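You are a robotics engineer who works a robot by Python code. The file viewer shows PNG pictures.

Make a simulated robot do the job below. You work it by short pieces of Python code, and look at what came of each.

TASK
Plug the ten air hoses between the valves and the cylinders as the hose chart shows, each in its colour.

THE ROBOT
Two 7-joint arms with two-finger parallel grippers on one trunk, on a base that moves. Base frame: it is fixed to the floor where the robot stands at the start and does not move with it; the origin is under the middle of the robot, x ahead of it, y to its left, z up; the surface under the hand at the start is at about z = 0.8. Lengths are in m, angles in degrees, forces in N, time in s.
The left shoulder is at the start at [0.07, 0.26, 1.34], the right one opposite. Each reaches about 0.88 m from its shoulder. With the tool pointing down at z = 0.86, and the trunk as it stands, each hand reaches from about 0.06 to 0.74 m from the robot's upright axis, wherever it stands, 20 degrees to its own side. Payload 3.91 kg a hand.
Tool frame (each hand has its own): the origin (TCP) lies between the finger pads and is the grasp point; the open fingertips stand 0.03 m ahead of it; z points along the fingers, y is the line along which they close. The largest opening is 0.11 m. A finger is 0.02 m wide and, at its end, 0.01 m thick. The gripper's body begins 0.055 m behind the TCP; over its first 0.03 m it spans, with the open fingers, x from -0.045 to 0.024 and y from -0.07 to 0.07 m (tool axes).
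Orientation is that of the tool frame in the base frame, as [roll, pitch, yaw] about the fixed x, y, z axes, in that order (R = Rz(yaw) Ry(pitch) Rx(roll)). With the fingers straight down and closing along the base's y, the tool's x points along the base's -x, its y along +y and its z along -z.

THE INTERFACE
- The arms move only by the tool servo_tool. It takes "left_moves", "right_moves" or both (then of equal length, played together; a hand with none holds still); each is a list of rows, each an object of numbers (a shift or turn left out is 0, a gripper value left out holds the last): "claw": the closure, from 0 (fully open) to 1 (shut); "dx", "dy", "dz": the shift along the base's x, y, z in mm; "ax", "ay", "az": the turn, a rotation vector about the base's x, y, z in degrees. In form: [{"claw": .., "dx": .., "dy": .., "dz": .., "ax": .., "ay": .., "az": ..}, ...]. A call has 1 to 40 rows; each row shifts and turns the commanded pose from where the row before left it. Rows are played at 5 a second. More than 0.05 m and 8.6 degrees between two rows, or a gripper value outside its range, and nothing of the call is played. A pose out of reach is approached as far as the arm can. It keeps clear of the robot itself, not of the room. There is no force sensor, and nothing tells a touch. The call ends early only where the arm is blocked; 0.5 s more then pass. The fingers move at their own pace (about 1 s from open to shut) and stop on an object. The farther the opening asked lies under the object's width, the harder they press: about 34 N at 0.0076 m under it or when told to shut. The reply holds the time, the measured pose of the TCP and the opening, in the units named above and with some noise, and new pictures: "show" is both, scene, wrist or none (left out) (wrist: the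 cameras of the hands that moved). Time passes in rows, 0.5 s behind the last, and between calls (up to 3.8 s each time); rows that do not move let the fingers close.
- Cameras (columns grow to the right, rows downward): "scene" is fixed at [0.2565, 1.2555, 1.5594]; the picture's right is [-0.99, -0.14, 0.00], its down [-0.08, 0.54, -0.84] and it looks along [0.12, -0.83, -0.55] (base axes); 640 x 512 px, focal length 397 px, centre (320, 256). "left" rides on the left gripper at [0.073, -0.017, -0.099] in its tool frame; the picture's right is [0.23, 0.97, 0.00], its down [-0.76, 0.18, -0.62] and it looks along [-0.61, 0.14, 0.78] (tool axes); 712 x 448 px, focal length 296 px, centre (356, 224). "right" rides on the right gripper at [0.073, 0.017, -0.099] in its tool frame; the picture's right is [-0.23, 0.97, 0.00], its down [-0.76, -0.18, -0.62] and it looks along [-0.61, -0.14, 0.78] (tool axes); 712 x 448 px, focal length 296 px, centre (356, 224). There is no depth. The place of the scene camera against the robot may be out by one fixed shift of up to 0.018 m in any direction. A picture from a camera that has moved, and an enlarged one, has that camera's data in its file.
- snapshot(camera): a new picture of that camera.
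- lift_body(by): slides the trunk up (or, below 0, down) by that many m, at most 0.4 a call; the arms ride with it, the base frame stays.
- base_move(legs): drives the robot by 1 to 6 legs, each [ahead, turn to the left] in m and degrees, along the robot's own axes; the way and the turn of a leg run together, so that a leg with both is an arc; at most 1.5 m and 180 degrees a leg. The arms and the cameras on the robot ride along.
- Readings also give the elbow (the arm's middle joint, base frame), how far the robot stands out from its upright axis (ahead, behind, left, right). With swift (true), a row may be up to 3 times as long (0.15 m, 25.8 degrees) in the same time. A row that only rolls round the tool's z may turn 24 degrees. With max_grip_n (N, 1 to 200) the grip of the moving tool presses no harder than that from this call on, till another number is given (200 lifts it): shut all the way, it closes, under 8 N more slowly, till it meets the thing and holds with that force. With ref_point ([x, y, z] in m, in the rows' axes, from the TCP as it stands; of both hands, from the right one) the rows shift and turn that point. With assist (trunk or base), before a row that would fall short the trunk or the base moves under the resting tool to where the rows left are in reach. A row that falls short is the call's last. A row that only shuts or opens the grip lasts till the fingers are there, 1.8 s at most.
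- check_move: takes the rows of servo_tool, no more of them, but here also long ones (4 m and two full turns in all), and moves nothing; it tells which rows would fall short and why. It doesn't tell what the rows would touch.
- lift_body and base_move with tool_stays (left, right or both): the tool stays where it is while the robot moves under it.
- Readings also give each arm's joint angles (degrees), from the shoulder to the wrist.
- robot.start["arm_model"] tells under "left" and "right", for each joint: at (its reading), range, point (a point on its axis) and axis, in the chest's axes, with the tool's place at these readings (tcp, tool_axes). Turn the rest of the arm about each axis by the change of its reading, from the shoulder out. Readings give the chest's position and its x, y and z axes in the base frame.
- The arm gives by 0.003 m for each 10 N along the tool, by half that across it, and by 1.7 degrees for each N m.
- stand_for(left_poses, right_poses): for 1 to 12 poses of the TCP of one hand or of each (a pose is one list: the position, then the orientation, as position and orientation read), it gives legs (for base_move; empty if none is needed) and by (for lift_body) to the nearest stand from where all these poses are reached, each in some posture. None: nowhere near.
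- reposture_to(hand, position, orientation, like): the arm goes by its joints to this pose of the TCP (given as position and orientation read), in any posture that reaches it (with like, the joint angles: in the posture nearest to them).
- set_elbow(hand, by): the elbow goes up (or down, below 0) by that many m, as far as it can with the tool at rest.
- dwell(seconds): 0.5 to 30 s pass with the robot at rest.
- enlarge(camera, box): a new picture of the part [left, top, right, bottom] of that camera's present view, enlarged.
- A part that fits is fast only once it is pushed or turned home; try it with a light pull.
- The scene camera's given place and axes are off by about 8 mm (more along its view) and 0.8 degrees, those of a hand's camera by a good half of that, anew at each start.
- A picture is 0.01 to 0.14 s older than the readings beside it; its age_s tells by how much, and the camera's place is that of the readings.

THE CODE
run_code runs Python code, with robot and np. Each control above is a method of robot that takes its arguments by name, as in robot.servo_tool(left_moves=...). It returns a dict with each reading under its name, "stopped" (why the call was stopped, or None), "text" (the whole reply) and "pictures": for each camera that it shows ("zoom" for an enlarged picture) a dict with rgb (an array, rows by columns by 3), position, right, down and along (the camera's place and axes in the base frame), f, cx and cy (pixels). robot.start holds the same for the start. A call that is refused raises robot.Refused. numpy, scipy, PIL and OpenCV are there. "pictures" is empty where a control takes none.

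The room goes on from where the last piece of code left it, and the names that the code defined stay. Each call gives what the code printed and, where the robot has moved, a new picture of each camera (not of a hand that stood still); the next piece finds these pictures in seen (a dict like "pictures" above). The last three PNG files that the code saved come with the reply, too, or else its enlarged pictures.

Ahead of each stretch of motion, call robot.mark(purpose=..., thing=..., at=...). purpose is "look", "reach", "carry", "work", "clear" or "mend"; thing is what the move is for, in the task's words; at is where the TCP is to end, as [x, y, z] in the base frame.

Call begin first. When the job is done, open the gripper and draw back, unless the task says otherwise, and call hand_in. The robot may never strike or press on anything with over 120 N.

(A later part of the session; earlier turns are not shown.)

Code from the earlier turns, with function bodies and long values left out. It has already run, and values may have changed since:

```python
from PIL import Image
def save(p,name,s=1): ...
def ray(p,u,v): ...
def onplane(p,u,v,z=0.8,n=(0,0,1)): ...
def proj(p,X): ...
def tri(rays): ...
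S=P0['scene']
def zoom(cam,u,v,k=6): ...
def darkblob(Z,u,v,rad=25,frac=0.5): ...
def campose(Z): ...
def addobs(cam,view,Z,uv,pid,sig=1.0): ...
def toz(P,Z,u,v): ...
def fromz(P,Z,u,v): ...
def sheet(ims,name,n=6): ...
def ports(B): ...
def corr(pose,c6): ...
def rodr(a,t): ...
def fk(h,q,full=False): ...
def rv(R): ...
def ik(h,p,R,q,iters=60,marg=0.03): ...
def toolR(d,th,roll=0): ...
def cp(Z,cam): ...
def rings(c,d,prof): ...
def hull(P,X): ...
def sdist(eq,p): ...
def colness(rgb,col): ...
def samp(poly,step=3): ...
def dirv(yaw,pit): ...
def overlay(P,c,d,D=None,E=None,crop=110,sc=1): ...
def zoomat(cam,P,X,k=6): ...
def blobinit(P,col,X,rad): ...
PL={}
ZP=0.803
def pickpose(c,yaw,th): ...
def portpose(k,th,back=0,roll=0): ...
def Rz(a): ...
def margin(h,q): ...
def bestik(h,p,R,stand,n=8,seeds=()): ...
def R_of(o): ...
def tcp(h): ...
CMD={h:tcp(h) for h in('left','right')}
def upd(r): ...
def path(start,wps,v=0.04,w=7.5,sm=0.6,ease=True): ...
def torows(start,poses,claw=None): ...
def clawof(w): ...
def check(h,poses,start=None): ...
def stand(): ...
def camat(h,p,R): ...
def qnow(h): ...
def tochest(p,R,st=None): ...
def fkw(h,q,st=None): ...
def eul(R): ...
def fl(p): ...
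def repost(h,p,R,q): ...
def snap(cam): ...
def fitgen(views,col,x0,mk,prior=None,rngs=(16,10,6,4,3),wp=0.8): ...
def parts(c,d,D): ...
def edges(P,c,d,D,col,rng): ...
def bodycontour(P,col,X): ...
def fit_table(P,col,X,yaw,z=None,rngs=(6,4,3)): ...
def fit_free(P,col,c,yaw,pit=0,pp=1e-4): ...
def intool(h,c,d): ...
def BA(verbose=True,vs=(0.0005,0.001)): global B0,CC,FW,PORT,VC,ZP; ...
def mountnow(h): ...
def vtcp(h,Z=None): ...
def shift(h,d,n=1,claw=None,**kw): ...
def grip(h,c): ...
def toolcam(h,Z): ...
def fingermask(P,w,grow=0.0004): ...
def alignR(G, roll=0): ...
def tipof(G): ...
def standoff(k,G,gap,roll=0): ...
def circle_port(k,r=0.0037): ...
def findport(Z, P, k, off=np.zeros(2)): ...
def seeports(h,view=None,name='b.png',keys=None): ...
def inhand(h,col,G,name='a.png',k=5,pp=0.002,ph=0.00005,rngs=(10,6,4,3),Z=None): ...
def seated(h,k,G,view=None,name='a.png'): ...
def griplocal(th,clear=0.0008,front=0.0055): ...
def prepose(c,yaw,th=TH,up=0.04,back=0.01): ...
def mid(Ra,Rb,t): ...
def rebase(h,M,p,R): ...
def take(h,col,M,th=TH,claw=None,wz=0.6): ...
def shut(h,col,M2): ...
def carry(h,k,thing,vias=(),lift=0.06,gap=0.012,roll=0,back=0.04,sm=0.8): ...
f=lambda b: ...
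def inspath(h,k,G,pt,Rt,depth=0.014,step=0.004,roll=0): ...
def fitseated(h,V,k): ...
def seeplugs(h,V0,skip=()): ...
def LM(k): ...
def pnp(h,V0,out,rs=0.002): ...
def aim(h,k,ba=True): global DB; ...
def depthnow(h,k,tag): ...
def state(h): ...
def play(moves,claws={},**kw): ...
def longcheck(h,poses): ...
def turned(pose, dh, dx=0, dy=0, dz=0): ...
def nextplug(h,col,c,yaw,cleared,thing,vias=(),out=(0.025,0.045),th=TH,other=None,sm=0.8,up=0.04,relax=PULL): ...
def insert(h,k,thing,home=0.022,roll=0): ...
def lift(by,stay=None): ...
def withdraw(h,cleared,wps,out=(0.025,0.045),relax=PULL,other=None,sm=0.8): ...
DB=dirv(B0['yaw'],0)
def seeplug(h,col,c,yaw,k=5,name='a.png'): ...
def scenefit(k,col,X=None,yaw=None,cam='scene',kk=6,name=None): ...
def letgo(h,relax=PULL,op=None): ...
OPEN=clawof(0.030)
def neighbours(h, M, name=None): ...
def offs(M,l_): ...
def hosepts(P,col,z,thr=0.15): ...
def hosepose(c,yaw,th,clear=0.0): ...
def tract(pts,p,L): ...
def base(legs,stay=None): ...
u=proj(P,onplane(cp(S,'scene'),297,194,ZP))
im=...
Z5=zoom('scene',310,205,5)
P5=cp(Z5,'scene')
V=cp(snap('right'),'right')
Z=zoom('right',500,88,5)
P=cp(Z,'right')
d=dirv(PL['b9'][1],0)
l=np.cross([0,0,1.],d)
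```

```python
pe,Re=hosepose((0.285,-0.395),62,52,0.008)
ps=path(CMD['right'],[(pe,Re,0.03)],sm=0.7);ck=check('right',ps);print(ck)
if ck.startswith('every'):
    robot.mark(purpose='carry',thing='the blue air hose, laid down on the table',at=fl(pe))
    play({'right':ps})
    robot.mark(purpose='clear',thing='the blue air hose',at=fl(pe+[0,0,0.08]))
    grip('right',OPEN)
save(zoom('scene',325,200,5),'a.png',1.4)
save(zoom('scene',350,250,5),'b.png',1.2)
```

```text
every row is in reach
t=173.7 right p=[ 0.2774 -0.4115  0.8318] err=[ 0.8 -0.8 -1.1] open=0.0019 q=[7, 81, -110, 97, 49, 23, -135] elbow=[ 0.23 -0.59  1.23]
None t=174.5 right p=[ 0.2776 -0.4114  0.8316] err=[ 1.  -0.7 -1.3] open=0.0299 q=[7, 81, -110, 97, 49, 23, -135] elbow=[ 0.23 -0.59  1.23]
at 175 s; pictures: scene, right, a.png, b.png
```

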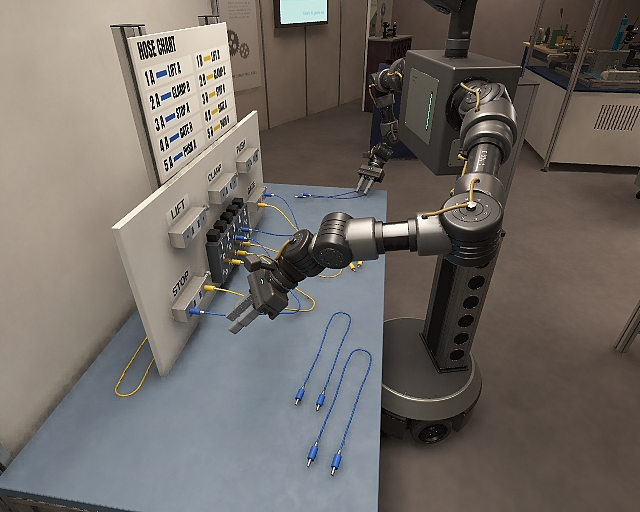

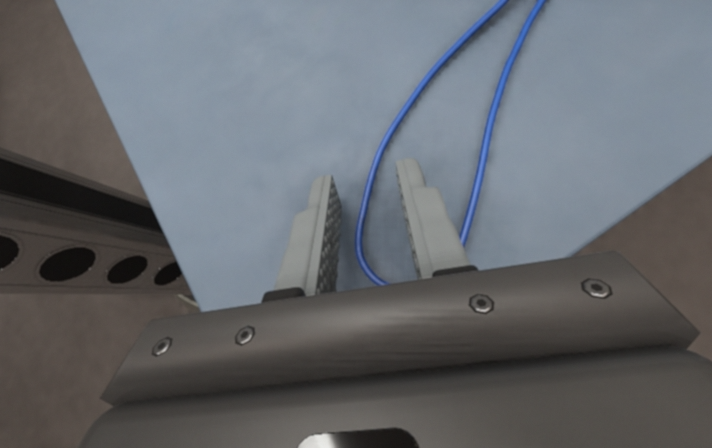

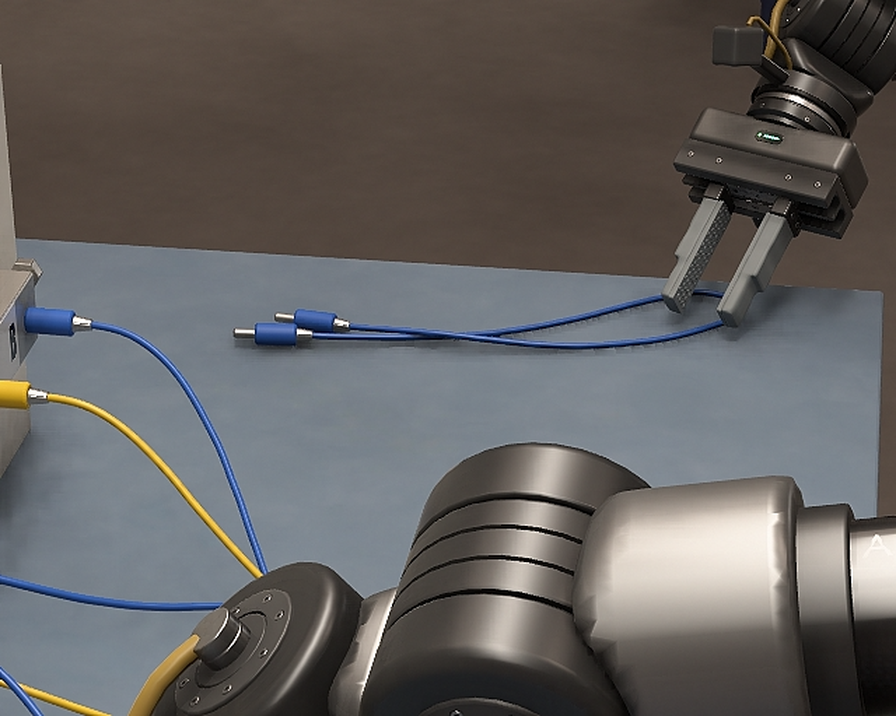

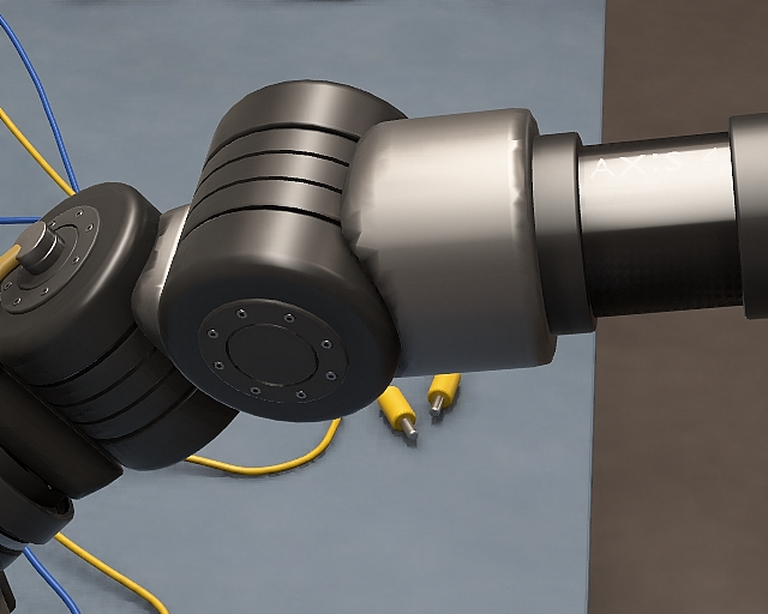

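```python
P5=cp(zoom('scene',350,250,5),'scene');c=onplane(P5,397/1.2,407/1.2,ZP);t_=onplane(P5,413/1.2,435/1.2,ZP);yw=np.arctan2(*(t_-c)[1::-1]);print(c,np.degrees(yw));PL['y3']=(c,yw)
def goplug(h,col,c,yaw,thing,vias=(),th=50,up=0.04,sm=0.8,claw=None):
    pp_,Rp=prepose(c,yaw,th,up);p0,R0_=CMD[h]
    ps=path(CMD[h],[(np.array(p,float),mid(R0_,Rp,t) if np.isscalar(t) else t) for p,t in vias]+[(pp_,Rp,0.035)],sm=sm)
    ck=check(h,ps[:40]);print(len(ps),ck)
    if not ck.startswith('every'): return None
    robot.mark(purpose='reach',thing=thing,at=fl(pickpose([c[0],c[1],ZP],yaw,th)[0]))
    if play({h:ps},{h:claw}): return seeplug(h,col,c,yaw)
M=goplug('right','y',c,yw,'yellow air hose, first plug (for valve 5B)',[(CMD['right'][0]+[0.0,0.02,0.06],0.05),((0.31,0.02,0.90),0.85)])
if M: neighbours('right',M)
```

```text
[0.2922 0.1743 0.805 ] 111.93543667458745
18 every row is in reach
t=178.5 right p=[0.3049 0.1461 0.8649] err=[ 0.7  1.5 -1.4] open=0.0299 q=[49, 22, -96, 103, -28, -14, -133] elbow=[ 0.43 -0.27  1.09]
plug [0.2939 0.1783 0.8049] free-plane z -1.2 yaw 113.9 med 0.24 [174, 98] vtcp-reading [2.4 0.2 1.3]
coloured spans across (left +): [(-0.014, []), (-0.006, [(-6, 7), (22, 24)]), (0.002, [(-39, -35), (-6, 7)])]
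at 179 s; pictures: scene, right, a.png
```

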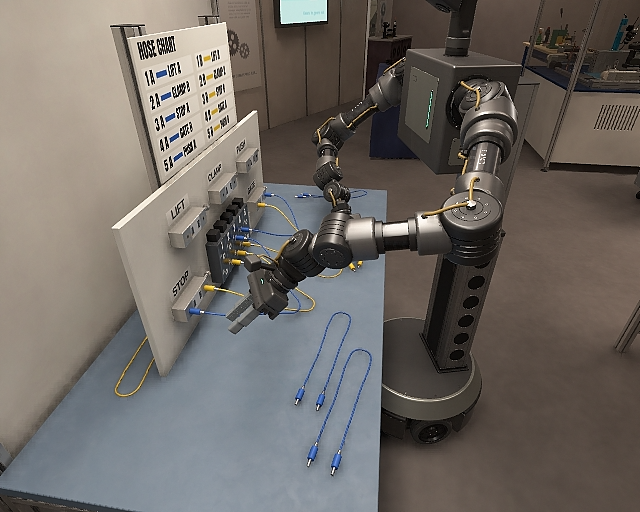

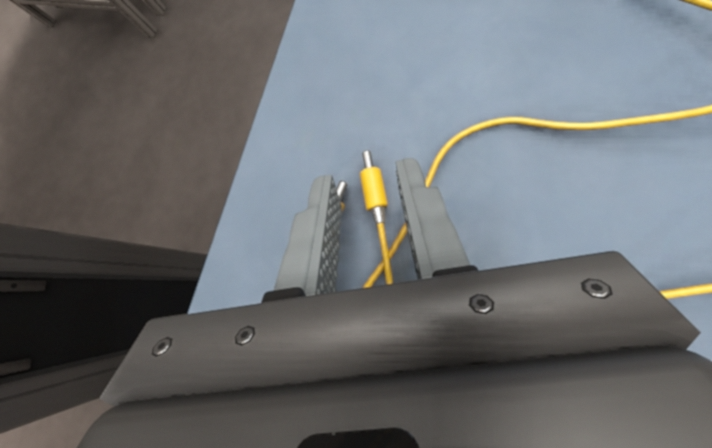

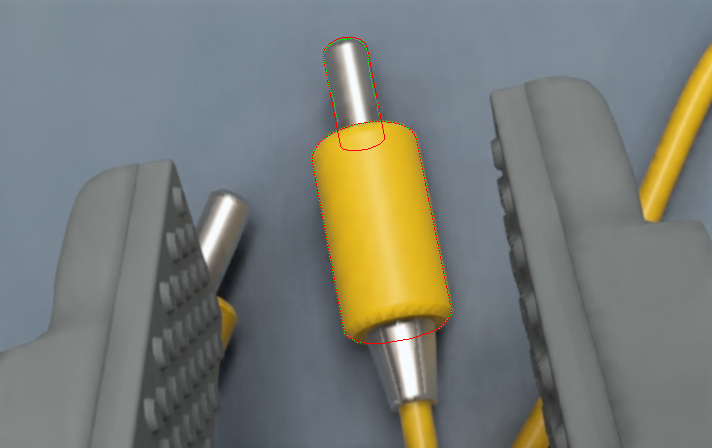

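```python
G=take('right','y',offs(M,-0.0012),th=50,claw=clawof(0.0205))
if G is not None and carry('right','5B','yellow air hose plug to valve port 5B',[((0.40,0.14,0.945),0.5),((0.50,0.115,0.935),0.95)],lift=0.06,roll=25): aim('right','5B')
```

```text
t=179.8 right p=[0.3022 0.1575 0.8272] err=[1.3 0.7 0.9] open=0.0198 q=[47, 18, -99, 95, -25, -10, -138] elbow=[ 0.42 -0.25  1.07]
plug [0.2936 0.1771 0.8057] free-plane z 0.9 yaw 114.0 med 0.25 [200, 106] vtcp-reading [ 1.5 -1.6  1. ]
grip error along 1.3 side -0.8 up -1.2 yaw -0.5
None t=180.6 right p=[0.3025 0.1575 0.8272] err=[1.6 0.7 0.9] open=0.0119 q=[47, 18, -99, 95, -25, -10, -138] elbow=[ 0.42 -0.25  1.07]
in hand [-2.16  0.04 32.42] pitch 50.29 yaw 0.34 med 0.47 [85, 98] moved [0.03 0.86 0.03]
24 every row is in reach
t=185.8 right p=[0.5874 0.1235 0.8888] err=[1.3 0.9 0.4] open=0.0119 q=[27, 6, -65, 84, 41, -57, -125] elbow=[ 0.32 -0.2   0.99]
in hand [-2.06 -0.05 32.52] pitch 50.11 yaw 0.06 med 0.43 [84, 122] moved [0.13 0.76 0.13]
pnp 1A 1B 2A 5A 5B P4A P3B P4B P2B P3A PSTOPB shift [-1.3 -0.1 -0.8] rot [0.04 0.   0.06] res 0.6
tip-port mm [-11.53   0.56  -0.08] axis err deg [ 0.01  0.56 -0.15] target seen True
at 186 s; pictures: scene, right, c.png, a.png, b.png
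```

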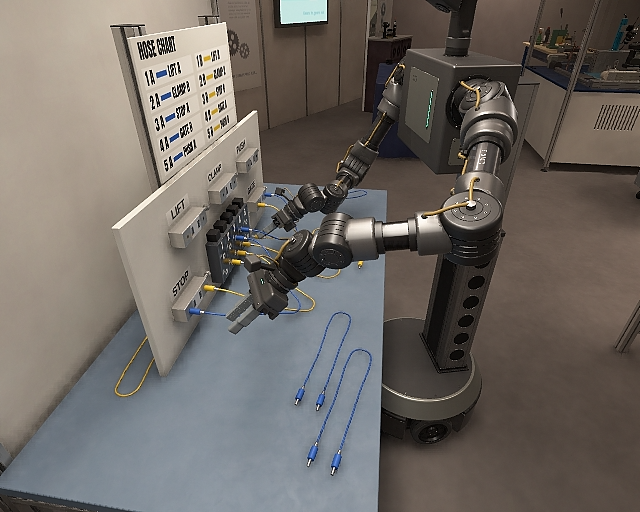

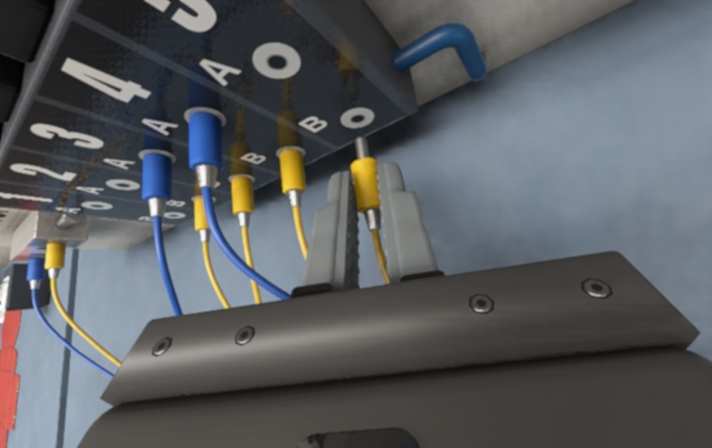

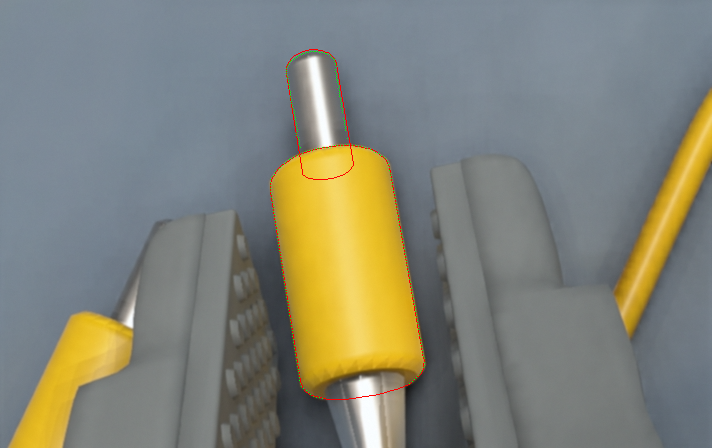

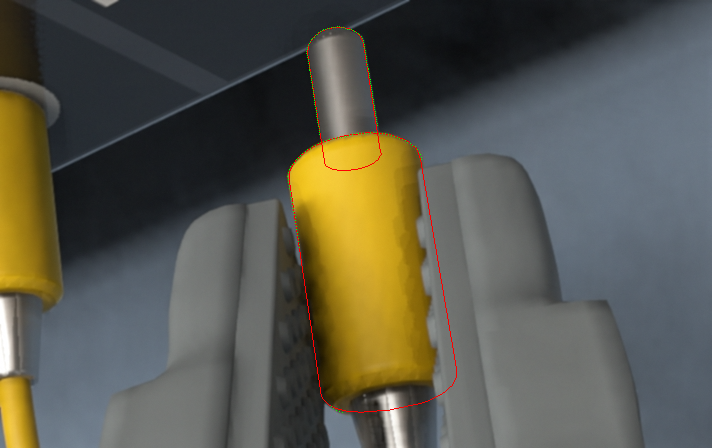

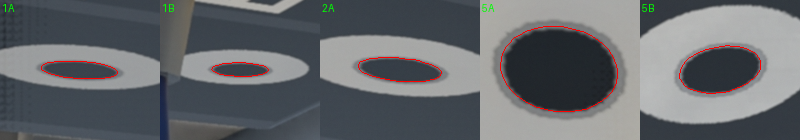

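```python
ok=insert('right','5B','yellow plug into valve port 5B',roll=25);print(ok)
Z=zoom('scene',303,196,6);P=cp(Z,'scene');save(Z,'b.png',1.5)
P5=cp(zoom('scene',325,200,5),'scene')
for nm,uv in dict(b9=(276,333),b9tip=(234,333),b10=(315,321),b10tip=(275,317)).items(): print(nm,onplane(P5,uv[0]/1.4,uv[1]/1.4,ZP))
```

```text
tip-port mm [-11.53   0.56  -0.08] turn [-0.03  0.56 -0.15]
t=187.2 right p=[0.6047 0.1235 0.8882] err=[-1.1  1.5 -0.8] open=0.0119 q=[28, 6, -61, 82, 35, -56, -123] elbow=[ 0.32 -0.19  1.  ]
pnp 1A 1B 2A 5A P4A P3B P4B P3A shift [ 0.1 -0.1 -0.3] rot [-0.06  0.    0.08] res 0.5
in hand [-2.15 -0.09 32.38] pitch 50.09 yaw 0.16 med 0.42 [82, 70] moved [-0.09 -0.04 -0.14]
== in depth 5.32 side 0.29 up -0.50
t=188.5 right p=[0.6143 0.122  0.8881] err=[-5.5  0.3 -0.9] open=0.0119 q=[28, 6, -59, 81, 31, -56, -121] elbow=[ 0.32 -0.19  1.  ]
pnp 1A 2A 5A P4A P3B P4B P3A shift [-0.9 -0.5  0.1] rot [-0.01  0.01  0.1 ] res 0.5
in hand [-2.2  -0.05 32.33] pitch 50.08 yaw -0.01 med 0.26 [81, 0] moved [-0.14  0.   -0.19]
== home depth 14.54 side 0.49 up -0.70
t=189.3 right p=[0.6141 0.122  0.8876] err=[ 4.7  0.1 -1.4] open=0.0119 q=[28, 6, -60, 81, 33, -55, -122] elbow=[ 0.32 -0.2   1.  ]
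pnp 1A 2A 5A P4A P3B P4B P3A shift [-2.   0.1  0.2] rot [0.01 0.03 0.12] res 0.5
in hand [-2.2  -0.08 32.33] pitch 50.08 yaw -0.01 med 0.29 [81, 0] moved [-0.14 -0.02 -0.18]
== pull depth 14.56 side 0.40 up -0.56
True
b9 [ 0.5529 -0.3401  0.8052]
b9tip [ 0.5791 -0.3366  0.8052]
b10 [ 0.5313 -0.3611  0.8052]
b10tip [ 0.5576 -0.3638  0.8052]
at 189 s; pictures: scene, right, a.png, b.png
```

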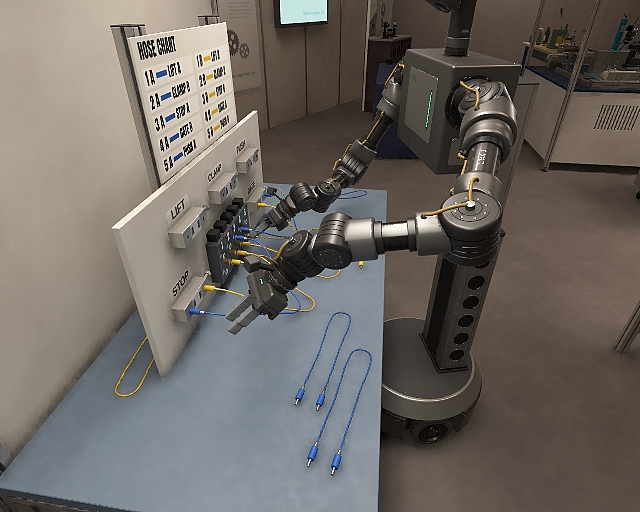

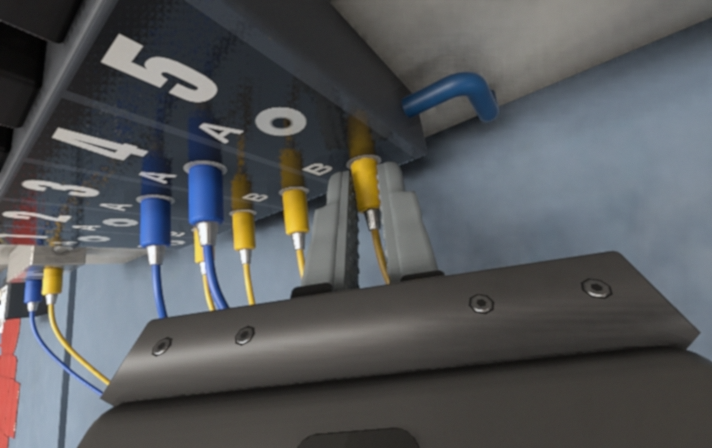

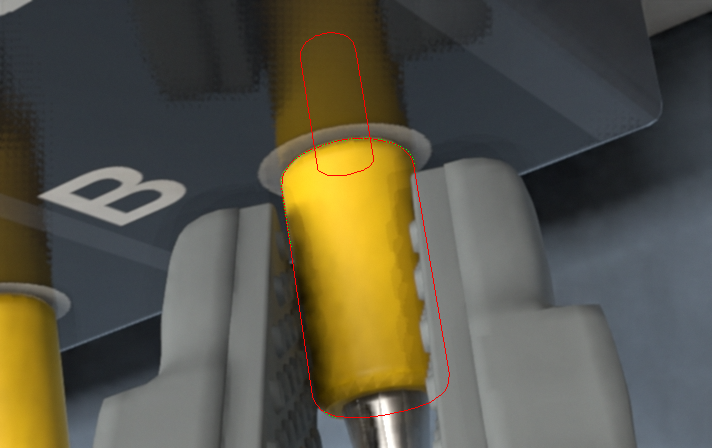

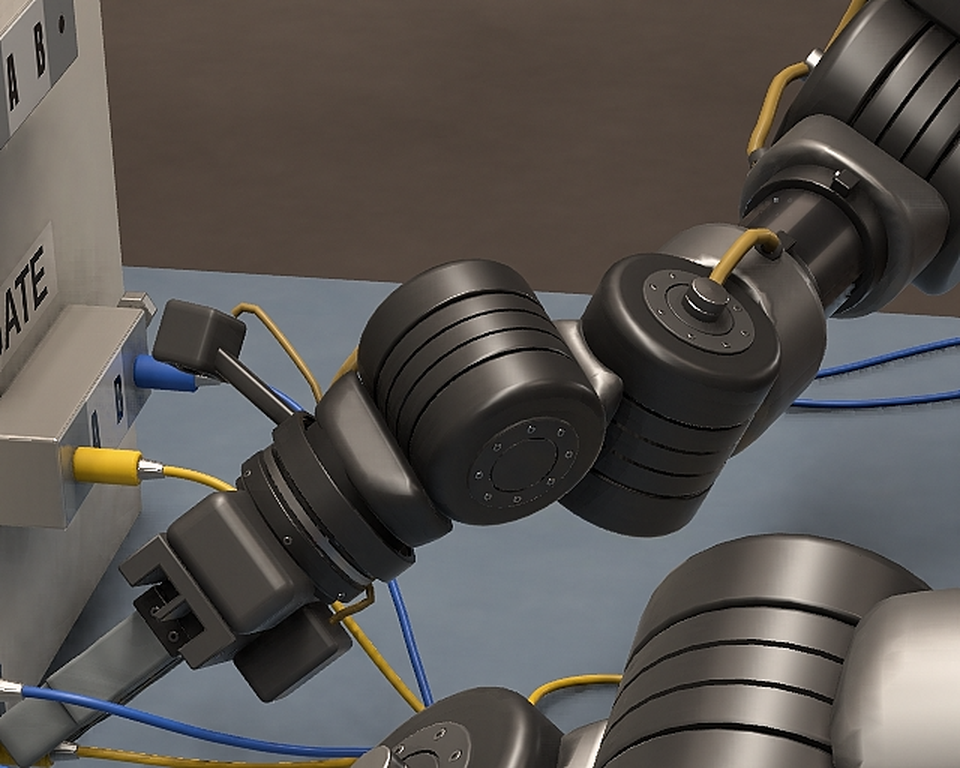

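```python
PL['b9']=(np.array([0.553,-0.342,ZP]),np.radians(9))
for vias in [[((0.55,0.02,0.99),0.3),((0.53,-0.24,0.97),0.85)]]:
    M=nextplug('right','b',*PL['b9'],'yellow plug in valve port 5B','blue air hose, first plug (for valve 5A)',vias,th=50)
if M: neighbours('right',M)
```

```text
20 every row is in reach
t=194.8 right p=[ 0.5209 -0.3471  0.865 ] err=[-0.4 -0.1 -1.5] open=0.0302 q=[49, 72, -122, 111, 42, -39, -102] elbow=[ 0.32 -0.55  1.22]
plug [ 0.5525 -0.3377  0.8056] free-plane z -0.6 yaw 4.7 med 0.09 [175, 99] vtcp-reading [ 0.6 -1.2  1.8]
coloured spans across (left +): [(-0.014, [(-22, -14)]), (-0.006, [(-6, 8)]), (0.002, [(-6, 8)])]
at 195 s; pictures: scene, right, a.png
```

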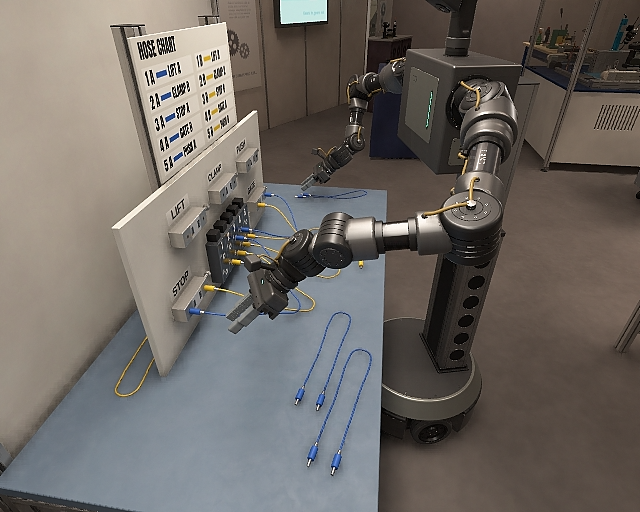

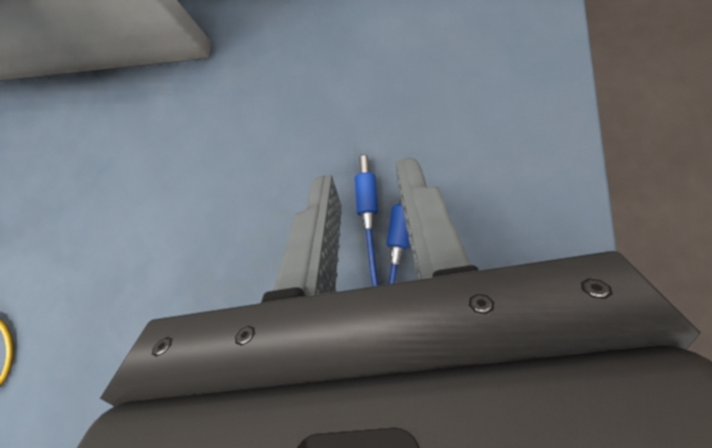

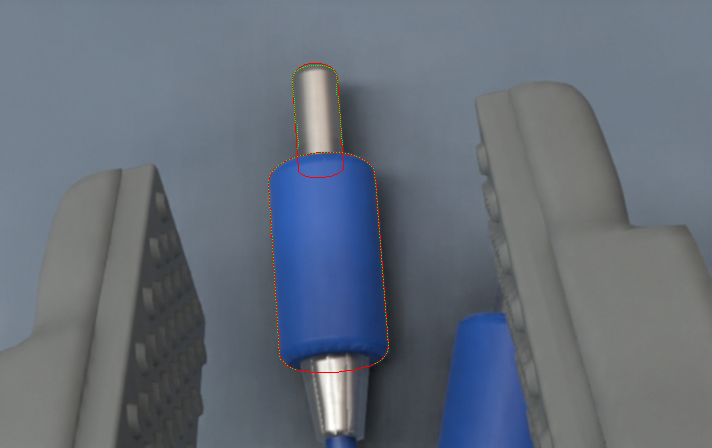

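```python
d=dirv(M['yaw'],0);Mo=offs(M,0.0008)
pg,Rg=rebase('right',Mo,*pickpose(Mo['c'],M['yaw'],50));pf=pg+d*0.008+[0,0,0.0008]
ps=path(CMD['right'],[(pf+[0,0,0.018],Rg,0.015),(pf,Rg,0.010)],sm=0.5)
play({'right':ps},{'right':clawof(0.0205)});save(zoom('right',368,205,3.5),'b.png')
robot.mark(purpose='work',thing='nudge the neighbouring blue plug aside',at=fl(pf))
grip('right',clawof(0.037))
M2=seeplug('right','b',M['c'],M['yaw'],3.5);neighbours('right',M2)
```

```text
t=196.3 right p=[ 0.5387 -0.3378  0.8263] err=[ 0.6 -1.  -1. ] open=0.0202 q=[46, 65, -120, 103, 41, -44, -95] elbow=[ 0.34 -0.52  1.18]
None t=196.9 right p=[ 0.5385 -0.3374  0.8264] err=[ 0.4 -0.6 -0.9] open=0.0371 q=[46, 65, -120, 103, 40, -44, -95] elbow=[ 0.34 -0.52  1.19]
plug [ 0.5541 -0.3381  0.8052] free-plane z -0.2 yaw 6.3 med 0.09 [158, 89] vtcp-reading [ 1.5 -1.2  0.4]
coloured spans across (left +): [(-0.014, []), (-0.006, [(-6, 8)]), (0.002, [(-6, 8)])]
at 197 s; pictures: scene, right, b.png, a.png
```

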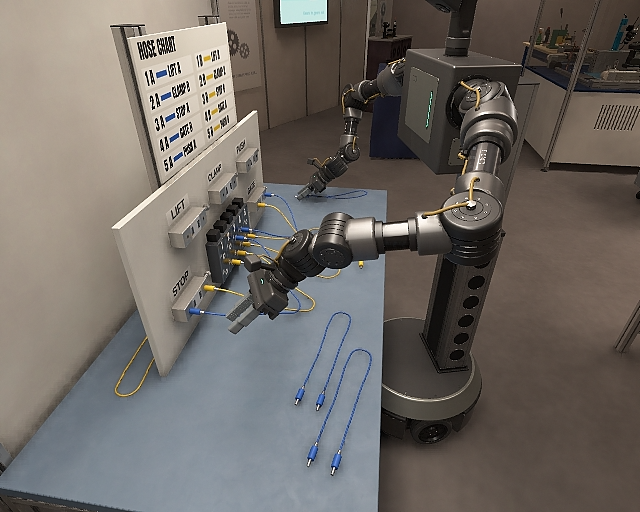

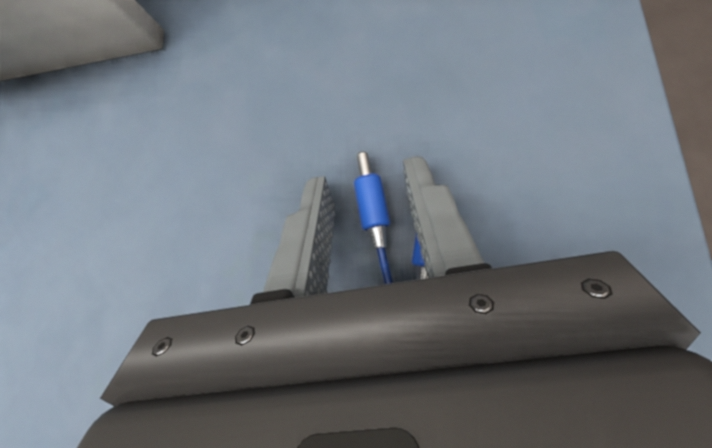

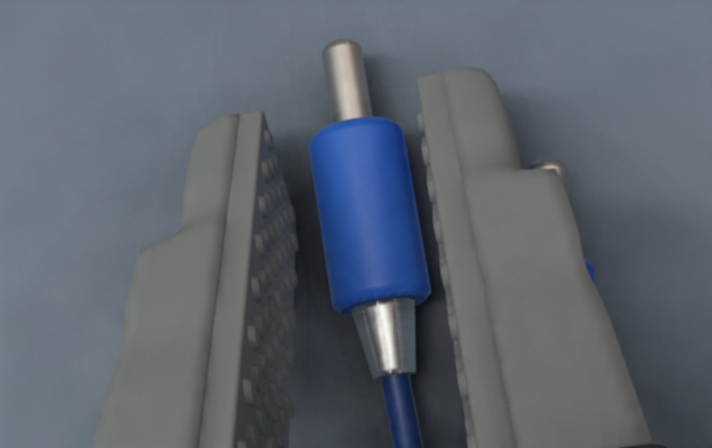

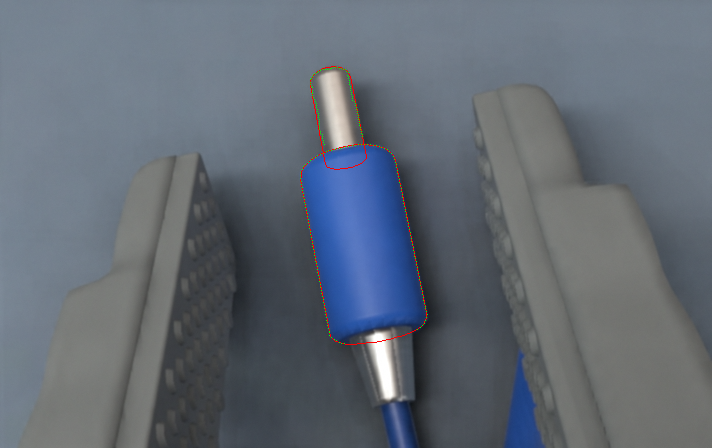

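```python
pg,Rg=rebase('right',M2,*pickpose(offs(M2,0.0005)['c'],M2['yaw'],50));p0,R0_=CMD['right'];print((pg-p0)*1000)
robot.mark(purpose='reach',thing='blue air hose, first plug (for valve 5A)',at=fl(pg))
play({'right':[(p0,R0_),(p0*.7+pg*.3,Rg),(p0*.35+pg*.65,Rg),(pg,Rg)]},{'right':clawof(0.0195)})
M3=seeplug('right','b',M2['c'],M2['yaw'],4.5,name='c.png');g,dl=griplocal(50);e=M3['G'][0]-g;ul=np.array([dl[2],0,-dl[0]]);print(e@dl*1000,e[1]*1000,e@ul*1000)
if abs(e@dl)<0.002 and -0.002<e@ul<0.0025 and shut('right','b',M3) is not None:
    if carry('right','5A','blue air hose plug to valve port 5A',[((0.535,-0.24,0.90),0.2),((0.53,-0.12,0.98),0.5),((0.53,0.04,0.985),0.9)],lift=0.015,roll=20): aim('right','5A')
```

```text
[-7.9883 -1.4627 -0.3558]
t=198.3 right p=[ 0.5315 -0.3371  0.8262] err=[ 1.4  1.1 -0.7] open=0.0191 q=[45, 65, -121, 104, 43, -42, -97] elbow=[ 0.34 -0.52  1.18]
plug [ 0.5533 -0.3377  0.8061] free-plane z 0.8 yaw 6.4 med 0.22 [202, 112] vtcp-reading [-0.1 -1.6  1.5]
-0.3302782111723369 1.3376858058830747 -0.36767190032192865
None t=198.9 right p=[ 0.5307 -0.3386  0.8275] err=[ 0.6 -0.4  0.6] open=0.0124 q=[45, 65, -121, 104, 42, -41, -97] elbow=[ 0.33 -0.53  1.19]
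in hand [-2.53 -0.27 30.62] pitch 50.03 yaw -0.11 med 0.37 [65, 122] moved [ 0.05 -1.61  0.04]
18 right hand would fall short: row 9, 10, 11, 12 (row 9: joint 5, 7 at its end (1 is at the shoulder); short by 0.038 m and 2.0 degrees; another posture of the arm reaches the last pose; with assist the robot looks for a place from which the rows are in reach)
at 199 s; pictures: scene, right, c.png
```

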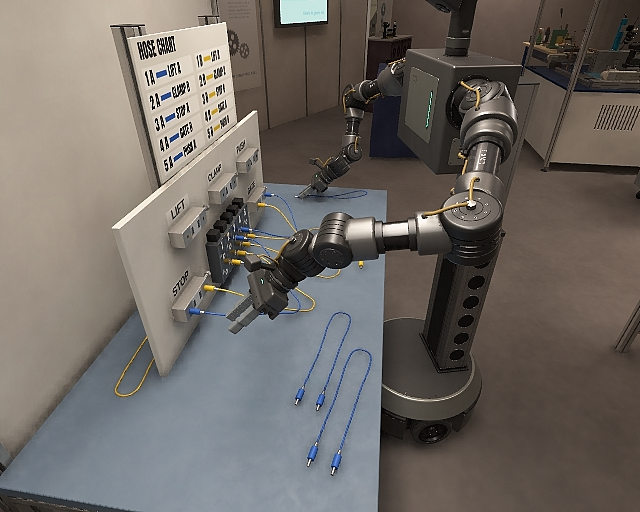

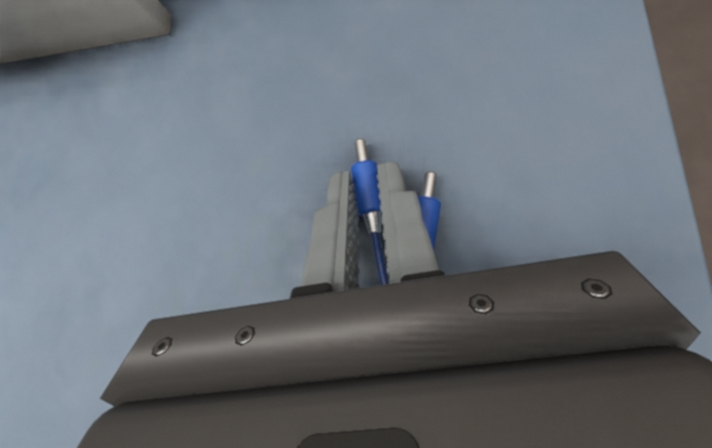

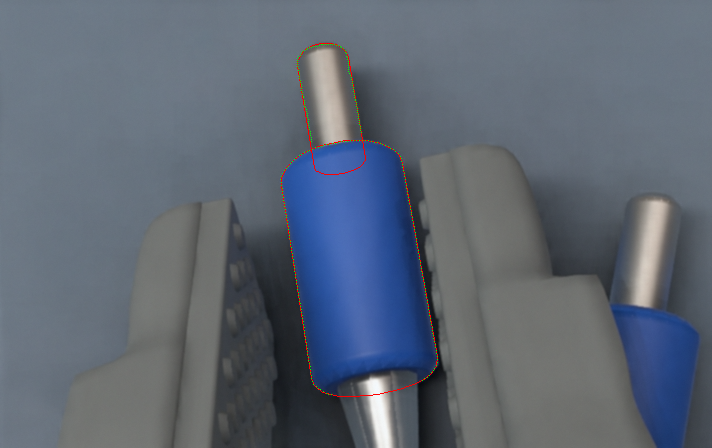

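```python
def TR(yaw,th=50,roll=0): return toolR(dirv(np.radians(yaw),0),th,roll)
if carry('right','5A','blue air hose plug to valve port 5A',[((0.54,-0.24,0.89),TR(25)),((0.54,-0.12,0.975),TR(35,50,5)),((0.54,0.04,0.985),TR(18,50,18))],lift=0.015,roll=22): aim('right','5A')
```

```text
19 every row is in reach
t=203.0 right p=[0.5876 0.1225 0.9431] err=[-0.3 -1.3 -0.2] open=0.0124 q=[60, 15, -92, 94, -25, -76, -36] elbow=[ 0.46 -0.22  1.14]
in hand [-2.55 -0.3  30.58] pitch 49.92 yaw 0.03 med 0.42 [62, 124] moved [ 0.03 -1.64 -0.  ]
pnp 1A 1B 2A 5A P4A P5B P2B P3A PSTOPB shift [-1.  -0.  -0.4] rot [0.02 0.   0.08] res 2.6
tip-port mm [-12.02  -0.36  -0.32] axis err deg [0.   0.12 0.13] target seen True
at 203 s; pictures: scene, right, a.png, b.png
```

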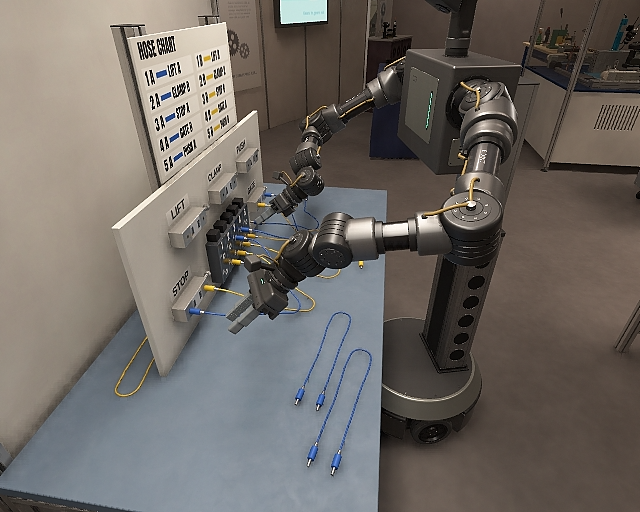

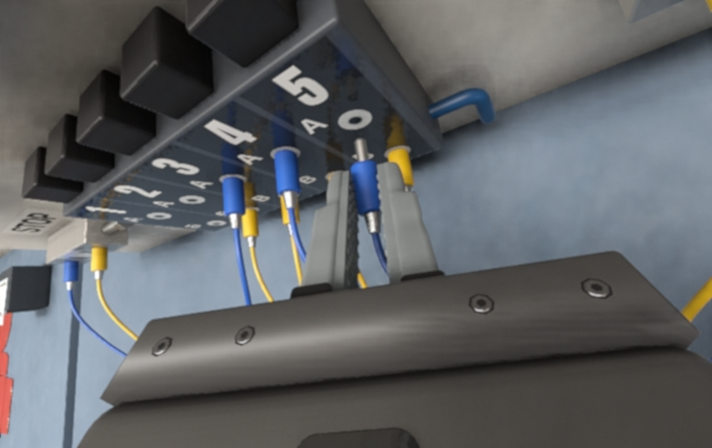

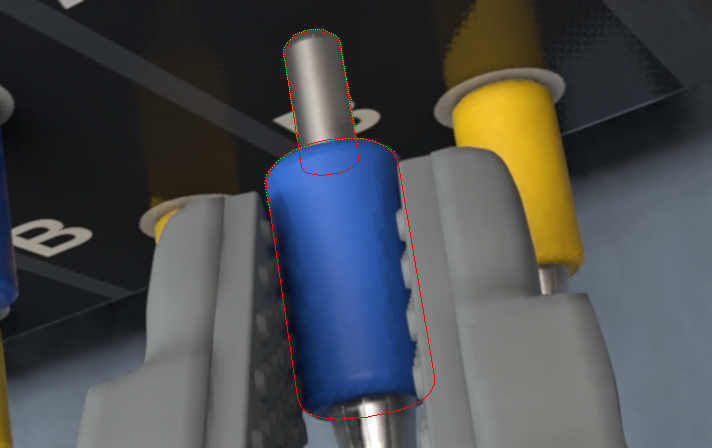

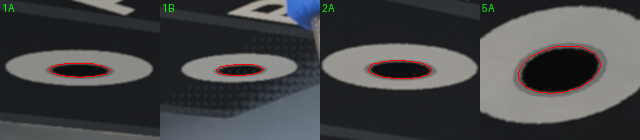

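```python
ok=insert('right','5A','blue plug into valve port 5A',roll=22);print(ok)
save(zoom('scene',310,205,4.5),'b.png',1.6)
```

```text
tip-port mm [-12.02  -0.36  -0.32] turn [-0.11  0.13  0.13]
t=204.7 right p=[0.6087 0.1239 0.9425] err=[ 0.7 -0.  -1.2] open=0.0124 q=[61, 15, -92, 90, -25, -73, -37] elbow=[ 0.47 -0.21  1.14]
pnp 1A 1B 2A P4A P2B P3A shift [-1.5  1.2  0.8] rot [0.01 0.03 0.09] res 0.5
in hand [-2.65 -0.29 30.45] pitch 49.90 yaw 0.11 med 0.29 [64, 50] moved [-0.1   0.01 -0.14]
== in depth 6.79 side 0.52 up -0.91
t=205.9 right p=[0.6168 0.123  0.9436] err=[-5.2 -0.6 -0.1] open=0.0124 q=[61, 15, -91, 89, -26, -71, -37] elbow=[ 0.47 -0.21  1.15]
pnp 1A 1B 2A P4A P2B P3A shift [-0.9  1.  -0.2] rot [-0.    0.02  0.02] res 0.5
in hand [-2.66 -0.26 30.43] pitch 49.90 yaw -0.05 med 0.25 [64, 0] moved [-0.12  0.04 -0.15]
== home depth 14.34 side 0.24 up -0.47
t=206.6 right p=[0.6165 0.1231 0.9432] err=[ 4.9 -0.7 -0.5] open=0.0124 q=[62, 15, -92, 90, -25, -72, -37] elbow=[ 0.47 -0.21  1.15]
pnp 1A 1B 2A P4A P2B P3A shift [-0.1  0.3 -0.8] rot [-0.01  0.02  0.02] res 0.5
in hand [-2.65 -0.28 30.45] pitch 49.91 yaw -0.02 med 0.26 [64, 1] moved [-0.1   0.01 -0.13]
== pull depth 14.16 side 0.08 up -0.24
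True
at 207 s; pictures: scene, right, a.png, b.png
```

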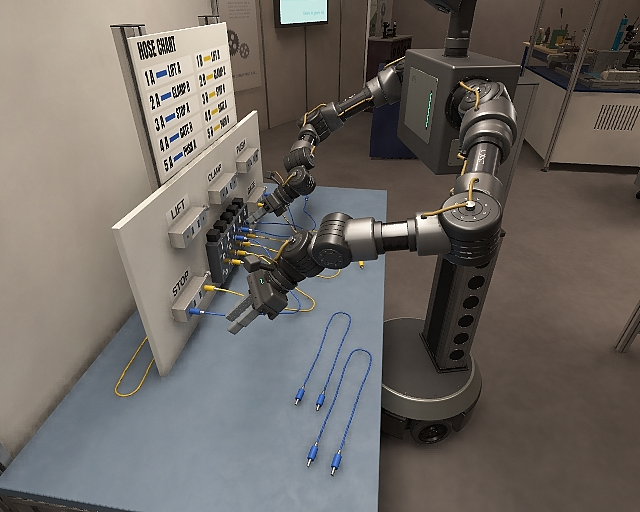

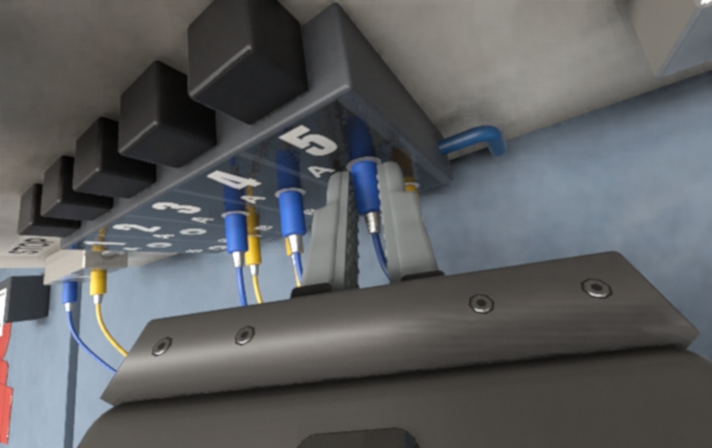

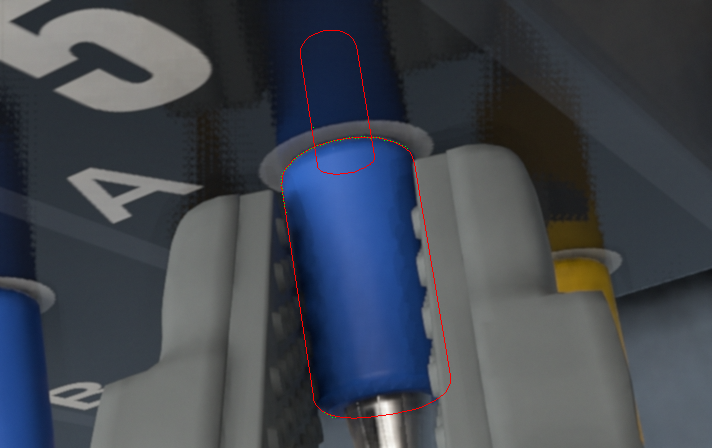

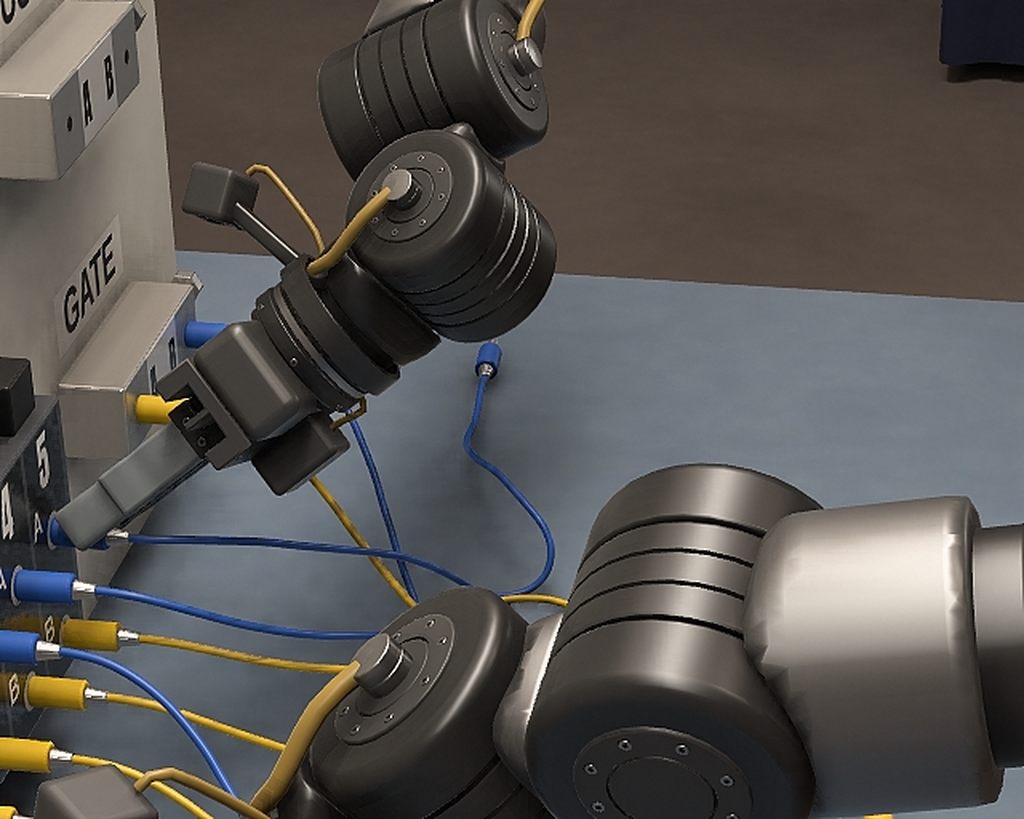

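```python
P5=cp(zoom('scene',310,205,4.5),'scene');c=onplane(P5,488/1.6,358/1.6,ZP);scenefit('b10','b',c,np.radians(-95),name='a.png')
scenefit('y4','y');scenefit('b3','b');scenefit('b4','b')
st=stand()
for hd,cz in[(0,1.22),(-8,1.27),(-15,1.32),(-8,1.32)]:
    s_=(st[0],st[1],hd,cz)
    print(hd,cz,'L',[k+':'+f(bestik('left',*pickpose(*PL[k],55),s_,8)) for k in('b10','b3','b4','y6')],[k+':'+f(bestik('left',*portpose(k,55),s_,8)) for k in('PUSHA','2A','CLAMPB','CLAMPA')],
       'R',[k+':'+f(bestik('right',*pickpose(*PL[k],55),s_,8)) for k in('b10','y4')],[k+':'+f(bestik('right',*portpose(k,55,roll=20),s_,8)) for k in('PUSHA','PUSHB')])
```

```text
b10 [ 0.5224 -0.324   0.8052] -86.9 0.23
y4 [0.2628 0.1584 0.8052] 99.0 0.36
b3 [0.3761 0.6887 0.8052] 80.0 0.27
b4 [0.3288 0.6972 0.8052] 80.4 0.26
0 1.22 L ['b10:1', 'b3:22', 'b4:20', 'y6:23'] ['PUSHA:20', '2A:30', 'CLAMPB:21', 'CLAMPA:20'] R ['b10:--', 'y4:28'] ['PUSHA:17', 'PUSHB:20']
-8 1.27 L ['b10:11', 'b3:34', 'b4:28', 'y6:25'] ['PUSHA:11', '2A:27', 'CLAMPB:15', 'CLAMPA:14'] R ['b10:--', 'y4:28'] ['PUSHA:15', 'PUSHB:21']
-15 1.32 L ['b10:18', 'b3:38', 'b4:28', 'y6:23'] ['PUSHA:11', '2A:28', 'CLAMPB:11', 'CLAMPA:12'] R ['b10:12', 'y4:21'] ['PUSHA:12', 'PUSHB:25']
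-8 1.32 L ['b10:4', 'b3:34', 'b4:39', 'y6:28'] ['PUSHA:15', '2A:33', 'CLAMPB:17', 'CLAMPA:18'] R ['b10:5', 'y4:28'] ['PUSHA:18', 'PUSHB:28']
at 207 s; pictures: a.png
```

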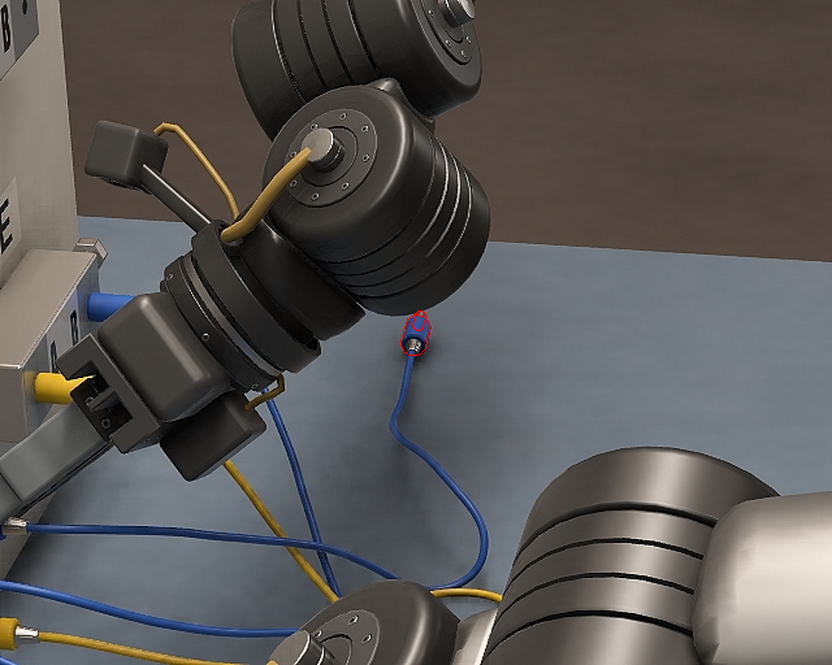

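```python
for hd,cz in[(0,1.42),(-10,1.42),(-18,1.42)]:
    s_=(st[0],st[1],hd,cz)
    print(hd,cz,'L',[k+':'+f(bestik('left',*pickpose(*PL[k],55),s_,8)) for k in('b3','b4','y6')],[k+':'+f(bestik('left',*portpose(k,55,roll=-15),s_,8)) for k in('2A','CLAMPB','CLAMPA')],
       'R',[k+':'+f(bestik('right',*pickpose(*PL[k],th),s_,14)) for k,th in(('b10',45),('b10',55),('y4',55))],[k+':'+f(bestik('right',*portpose(k,50,roll=20),s_,8)) for k in('PUSHA','PUSHB')])
s_=(st[0],st[1],-10,1.42);b=bestik('right',*prepose(*PL['b10'],50),s_,20);print(b[0],np.degrees(b[1]).round(),fkw('right',b[1],s_)[2][3:6])
G0=griplocal(50)
for hd in(-10,-18):
    pe,Re=standoff('PUSHA',G0,0.012,20);pg,Rg=pickpose(*PL['b10'],50)
    seq=[(np.array([0.55,0.0,1.02]),TR(0)),(np.array([0.55,-0.2,0.97]),TR(-45)),prepose(*PL['b10'],50),(pg,Rg),(pg+[0,0,0.05],Rg),(np.array([0.54,-0.2,1.0]),TR(-30)),(np.array([0.54,-0.05,1.09]),TR(5,50,20)),(pe+DB*0.034,Re)]
    print(hd,longcheck('right',[turned(a,hd-st[2],dz=1.42-st[3]) for a in seq])[:300])
```

```text
0 1.42 L ['b3:28', 'b4:49', 'y6:20'] ['2A:56', 'CLAMPB:32', 'CLAMPA:33'] R ['b10:28', 'b10:23', 'y4:28'] ['PUSHA:28', 'PUSHB:41']
-10 1.42 L ['b3:35', 'b4:45', 'y6:20'] ['2A:49', 'CLAMPB:24', 'CLAMPA:26'] R ['b10:21', 'b10:--', 'y4:20'] ['PUSHA:19', 'PUSHB:28']
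-18 1.42 L ['b3:52', 'b4:28', 'y6:20'] ['2A:45', 'CLAMPB:18', 'CLAMPA:20'] R ['b10:--', 'b10:--', 'y4:14'] ['PUSHA:10', 'PUSHB:23']
20.869965181244265 [ 42.  -1. -66.  39. -28. -94. -28.] [[ 0.2916 -0.2801  1.1497]
 [ 0.4795 -0.1968  1.0374]
 [ 0.5128 -0.1466  0.9885]]
-10 every row is in reach
-18 right hand would fall short: row 3, 4 (row 3: the arm would meet the robot's body; short by 0.004 m and 1.0 degrees; another posture of the arm reaches the last pose; with assist the robot looks for a place from which the rows are in reach)
at 207 s; pictures: scene
```

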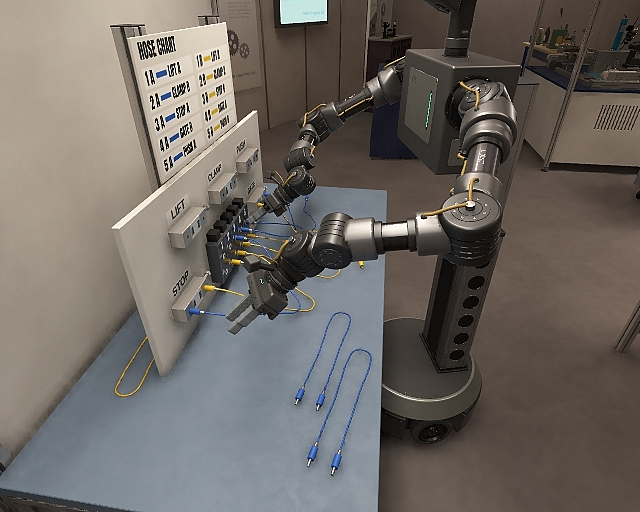

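```python
if withdraw('right','blue plug in valve port 5A',[((0.55,0.03,1.0),TR(0,50,10))]):
    robot.mark(purpose='reach',thing='blue air hose, second plug (for PUSH A)',at=fl(pickpose(*PL['b10'],50)[0]))
    lift(0.097,'both')
    r=base([[0,-15]],'both')
    pp_,Rp=prepose(*PL['b10'],48)
    for vias in([((0.55,-0.18,0.97),TR(-45))],[((0.56,-0.16,0.98),TR(-25))],[((0.54,-0.12,0.99),TR(-60))]):
        ps=path(CMD['right'],[(np.array(p),R) for p,R in vias]+[(pp_,Rp,0.035)],sm=0.8);print(check('right',ps+[pickpose(*PL['b10'],48)])[:200])
```

```text
8 every row is in reach
t=209.6 right p=[0.5508 0.0293 1.0002] err=[ 0.8 -0.7  0.2] open=0.0305 q=[32, 17, -46, 116, -49, -97, -65] elbow=[ 0.36 -0.26  1.03]
lift None [0.0005, 0.0012, 1.4255] [-0.934, 0.006]
t=211.8 left p=[0.5004 0.6577 1.0002] err=[0. 0. 0.] open=0.0295 q=[45, 56, -70, 77, -13, -29, -90] elbow=[0.1  0.6  1.26]
t=211.8 right p=[0.5515 0.0295 1.0006] err=[0. 0. 0.] open=0.0305 q=[56, 22, -93, 103, -42, -84, -28] elbow=[ 0.45 -0.27  1.22]
base None [0.0, -0.0041, 0.3] [0.0008, 0.0012, 1.4255] [0.581, 0.284, 0.698, 0.329]
t=215.1 left p=[0.4998 0.6594 1.0002] err=[0. 0. 0.] open=0.0295 q=[29, 76, -70, 88, 0, -29, -78] elbow=[0.13 0.62 1.33]
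t=215.1 right p=[0.5512 0.0294 1.0005] err=[0. 0. 0.] open=0.0305 q=[64, 5, -106, 90, -35, -72, -31] elbow=[ 0.41 -0.26  1.25]
every row is in reach
every row is in reach
every row is in reach
at 215 s; pictures: scene, right
```

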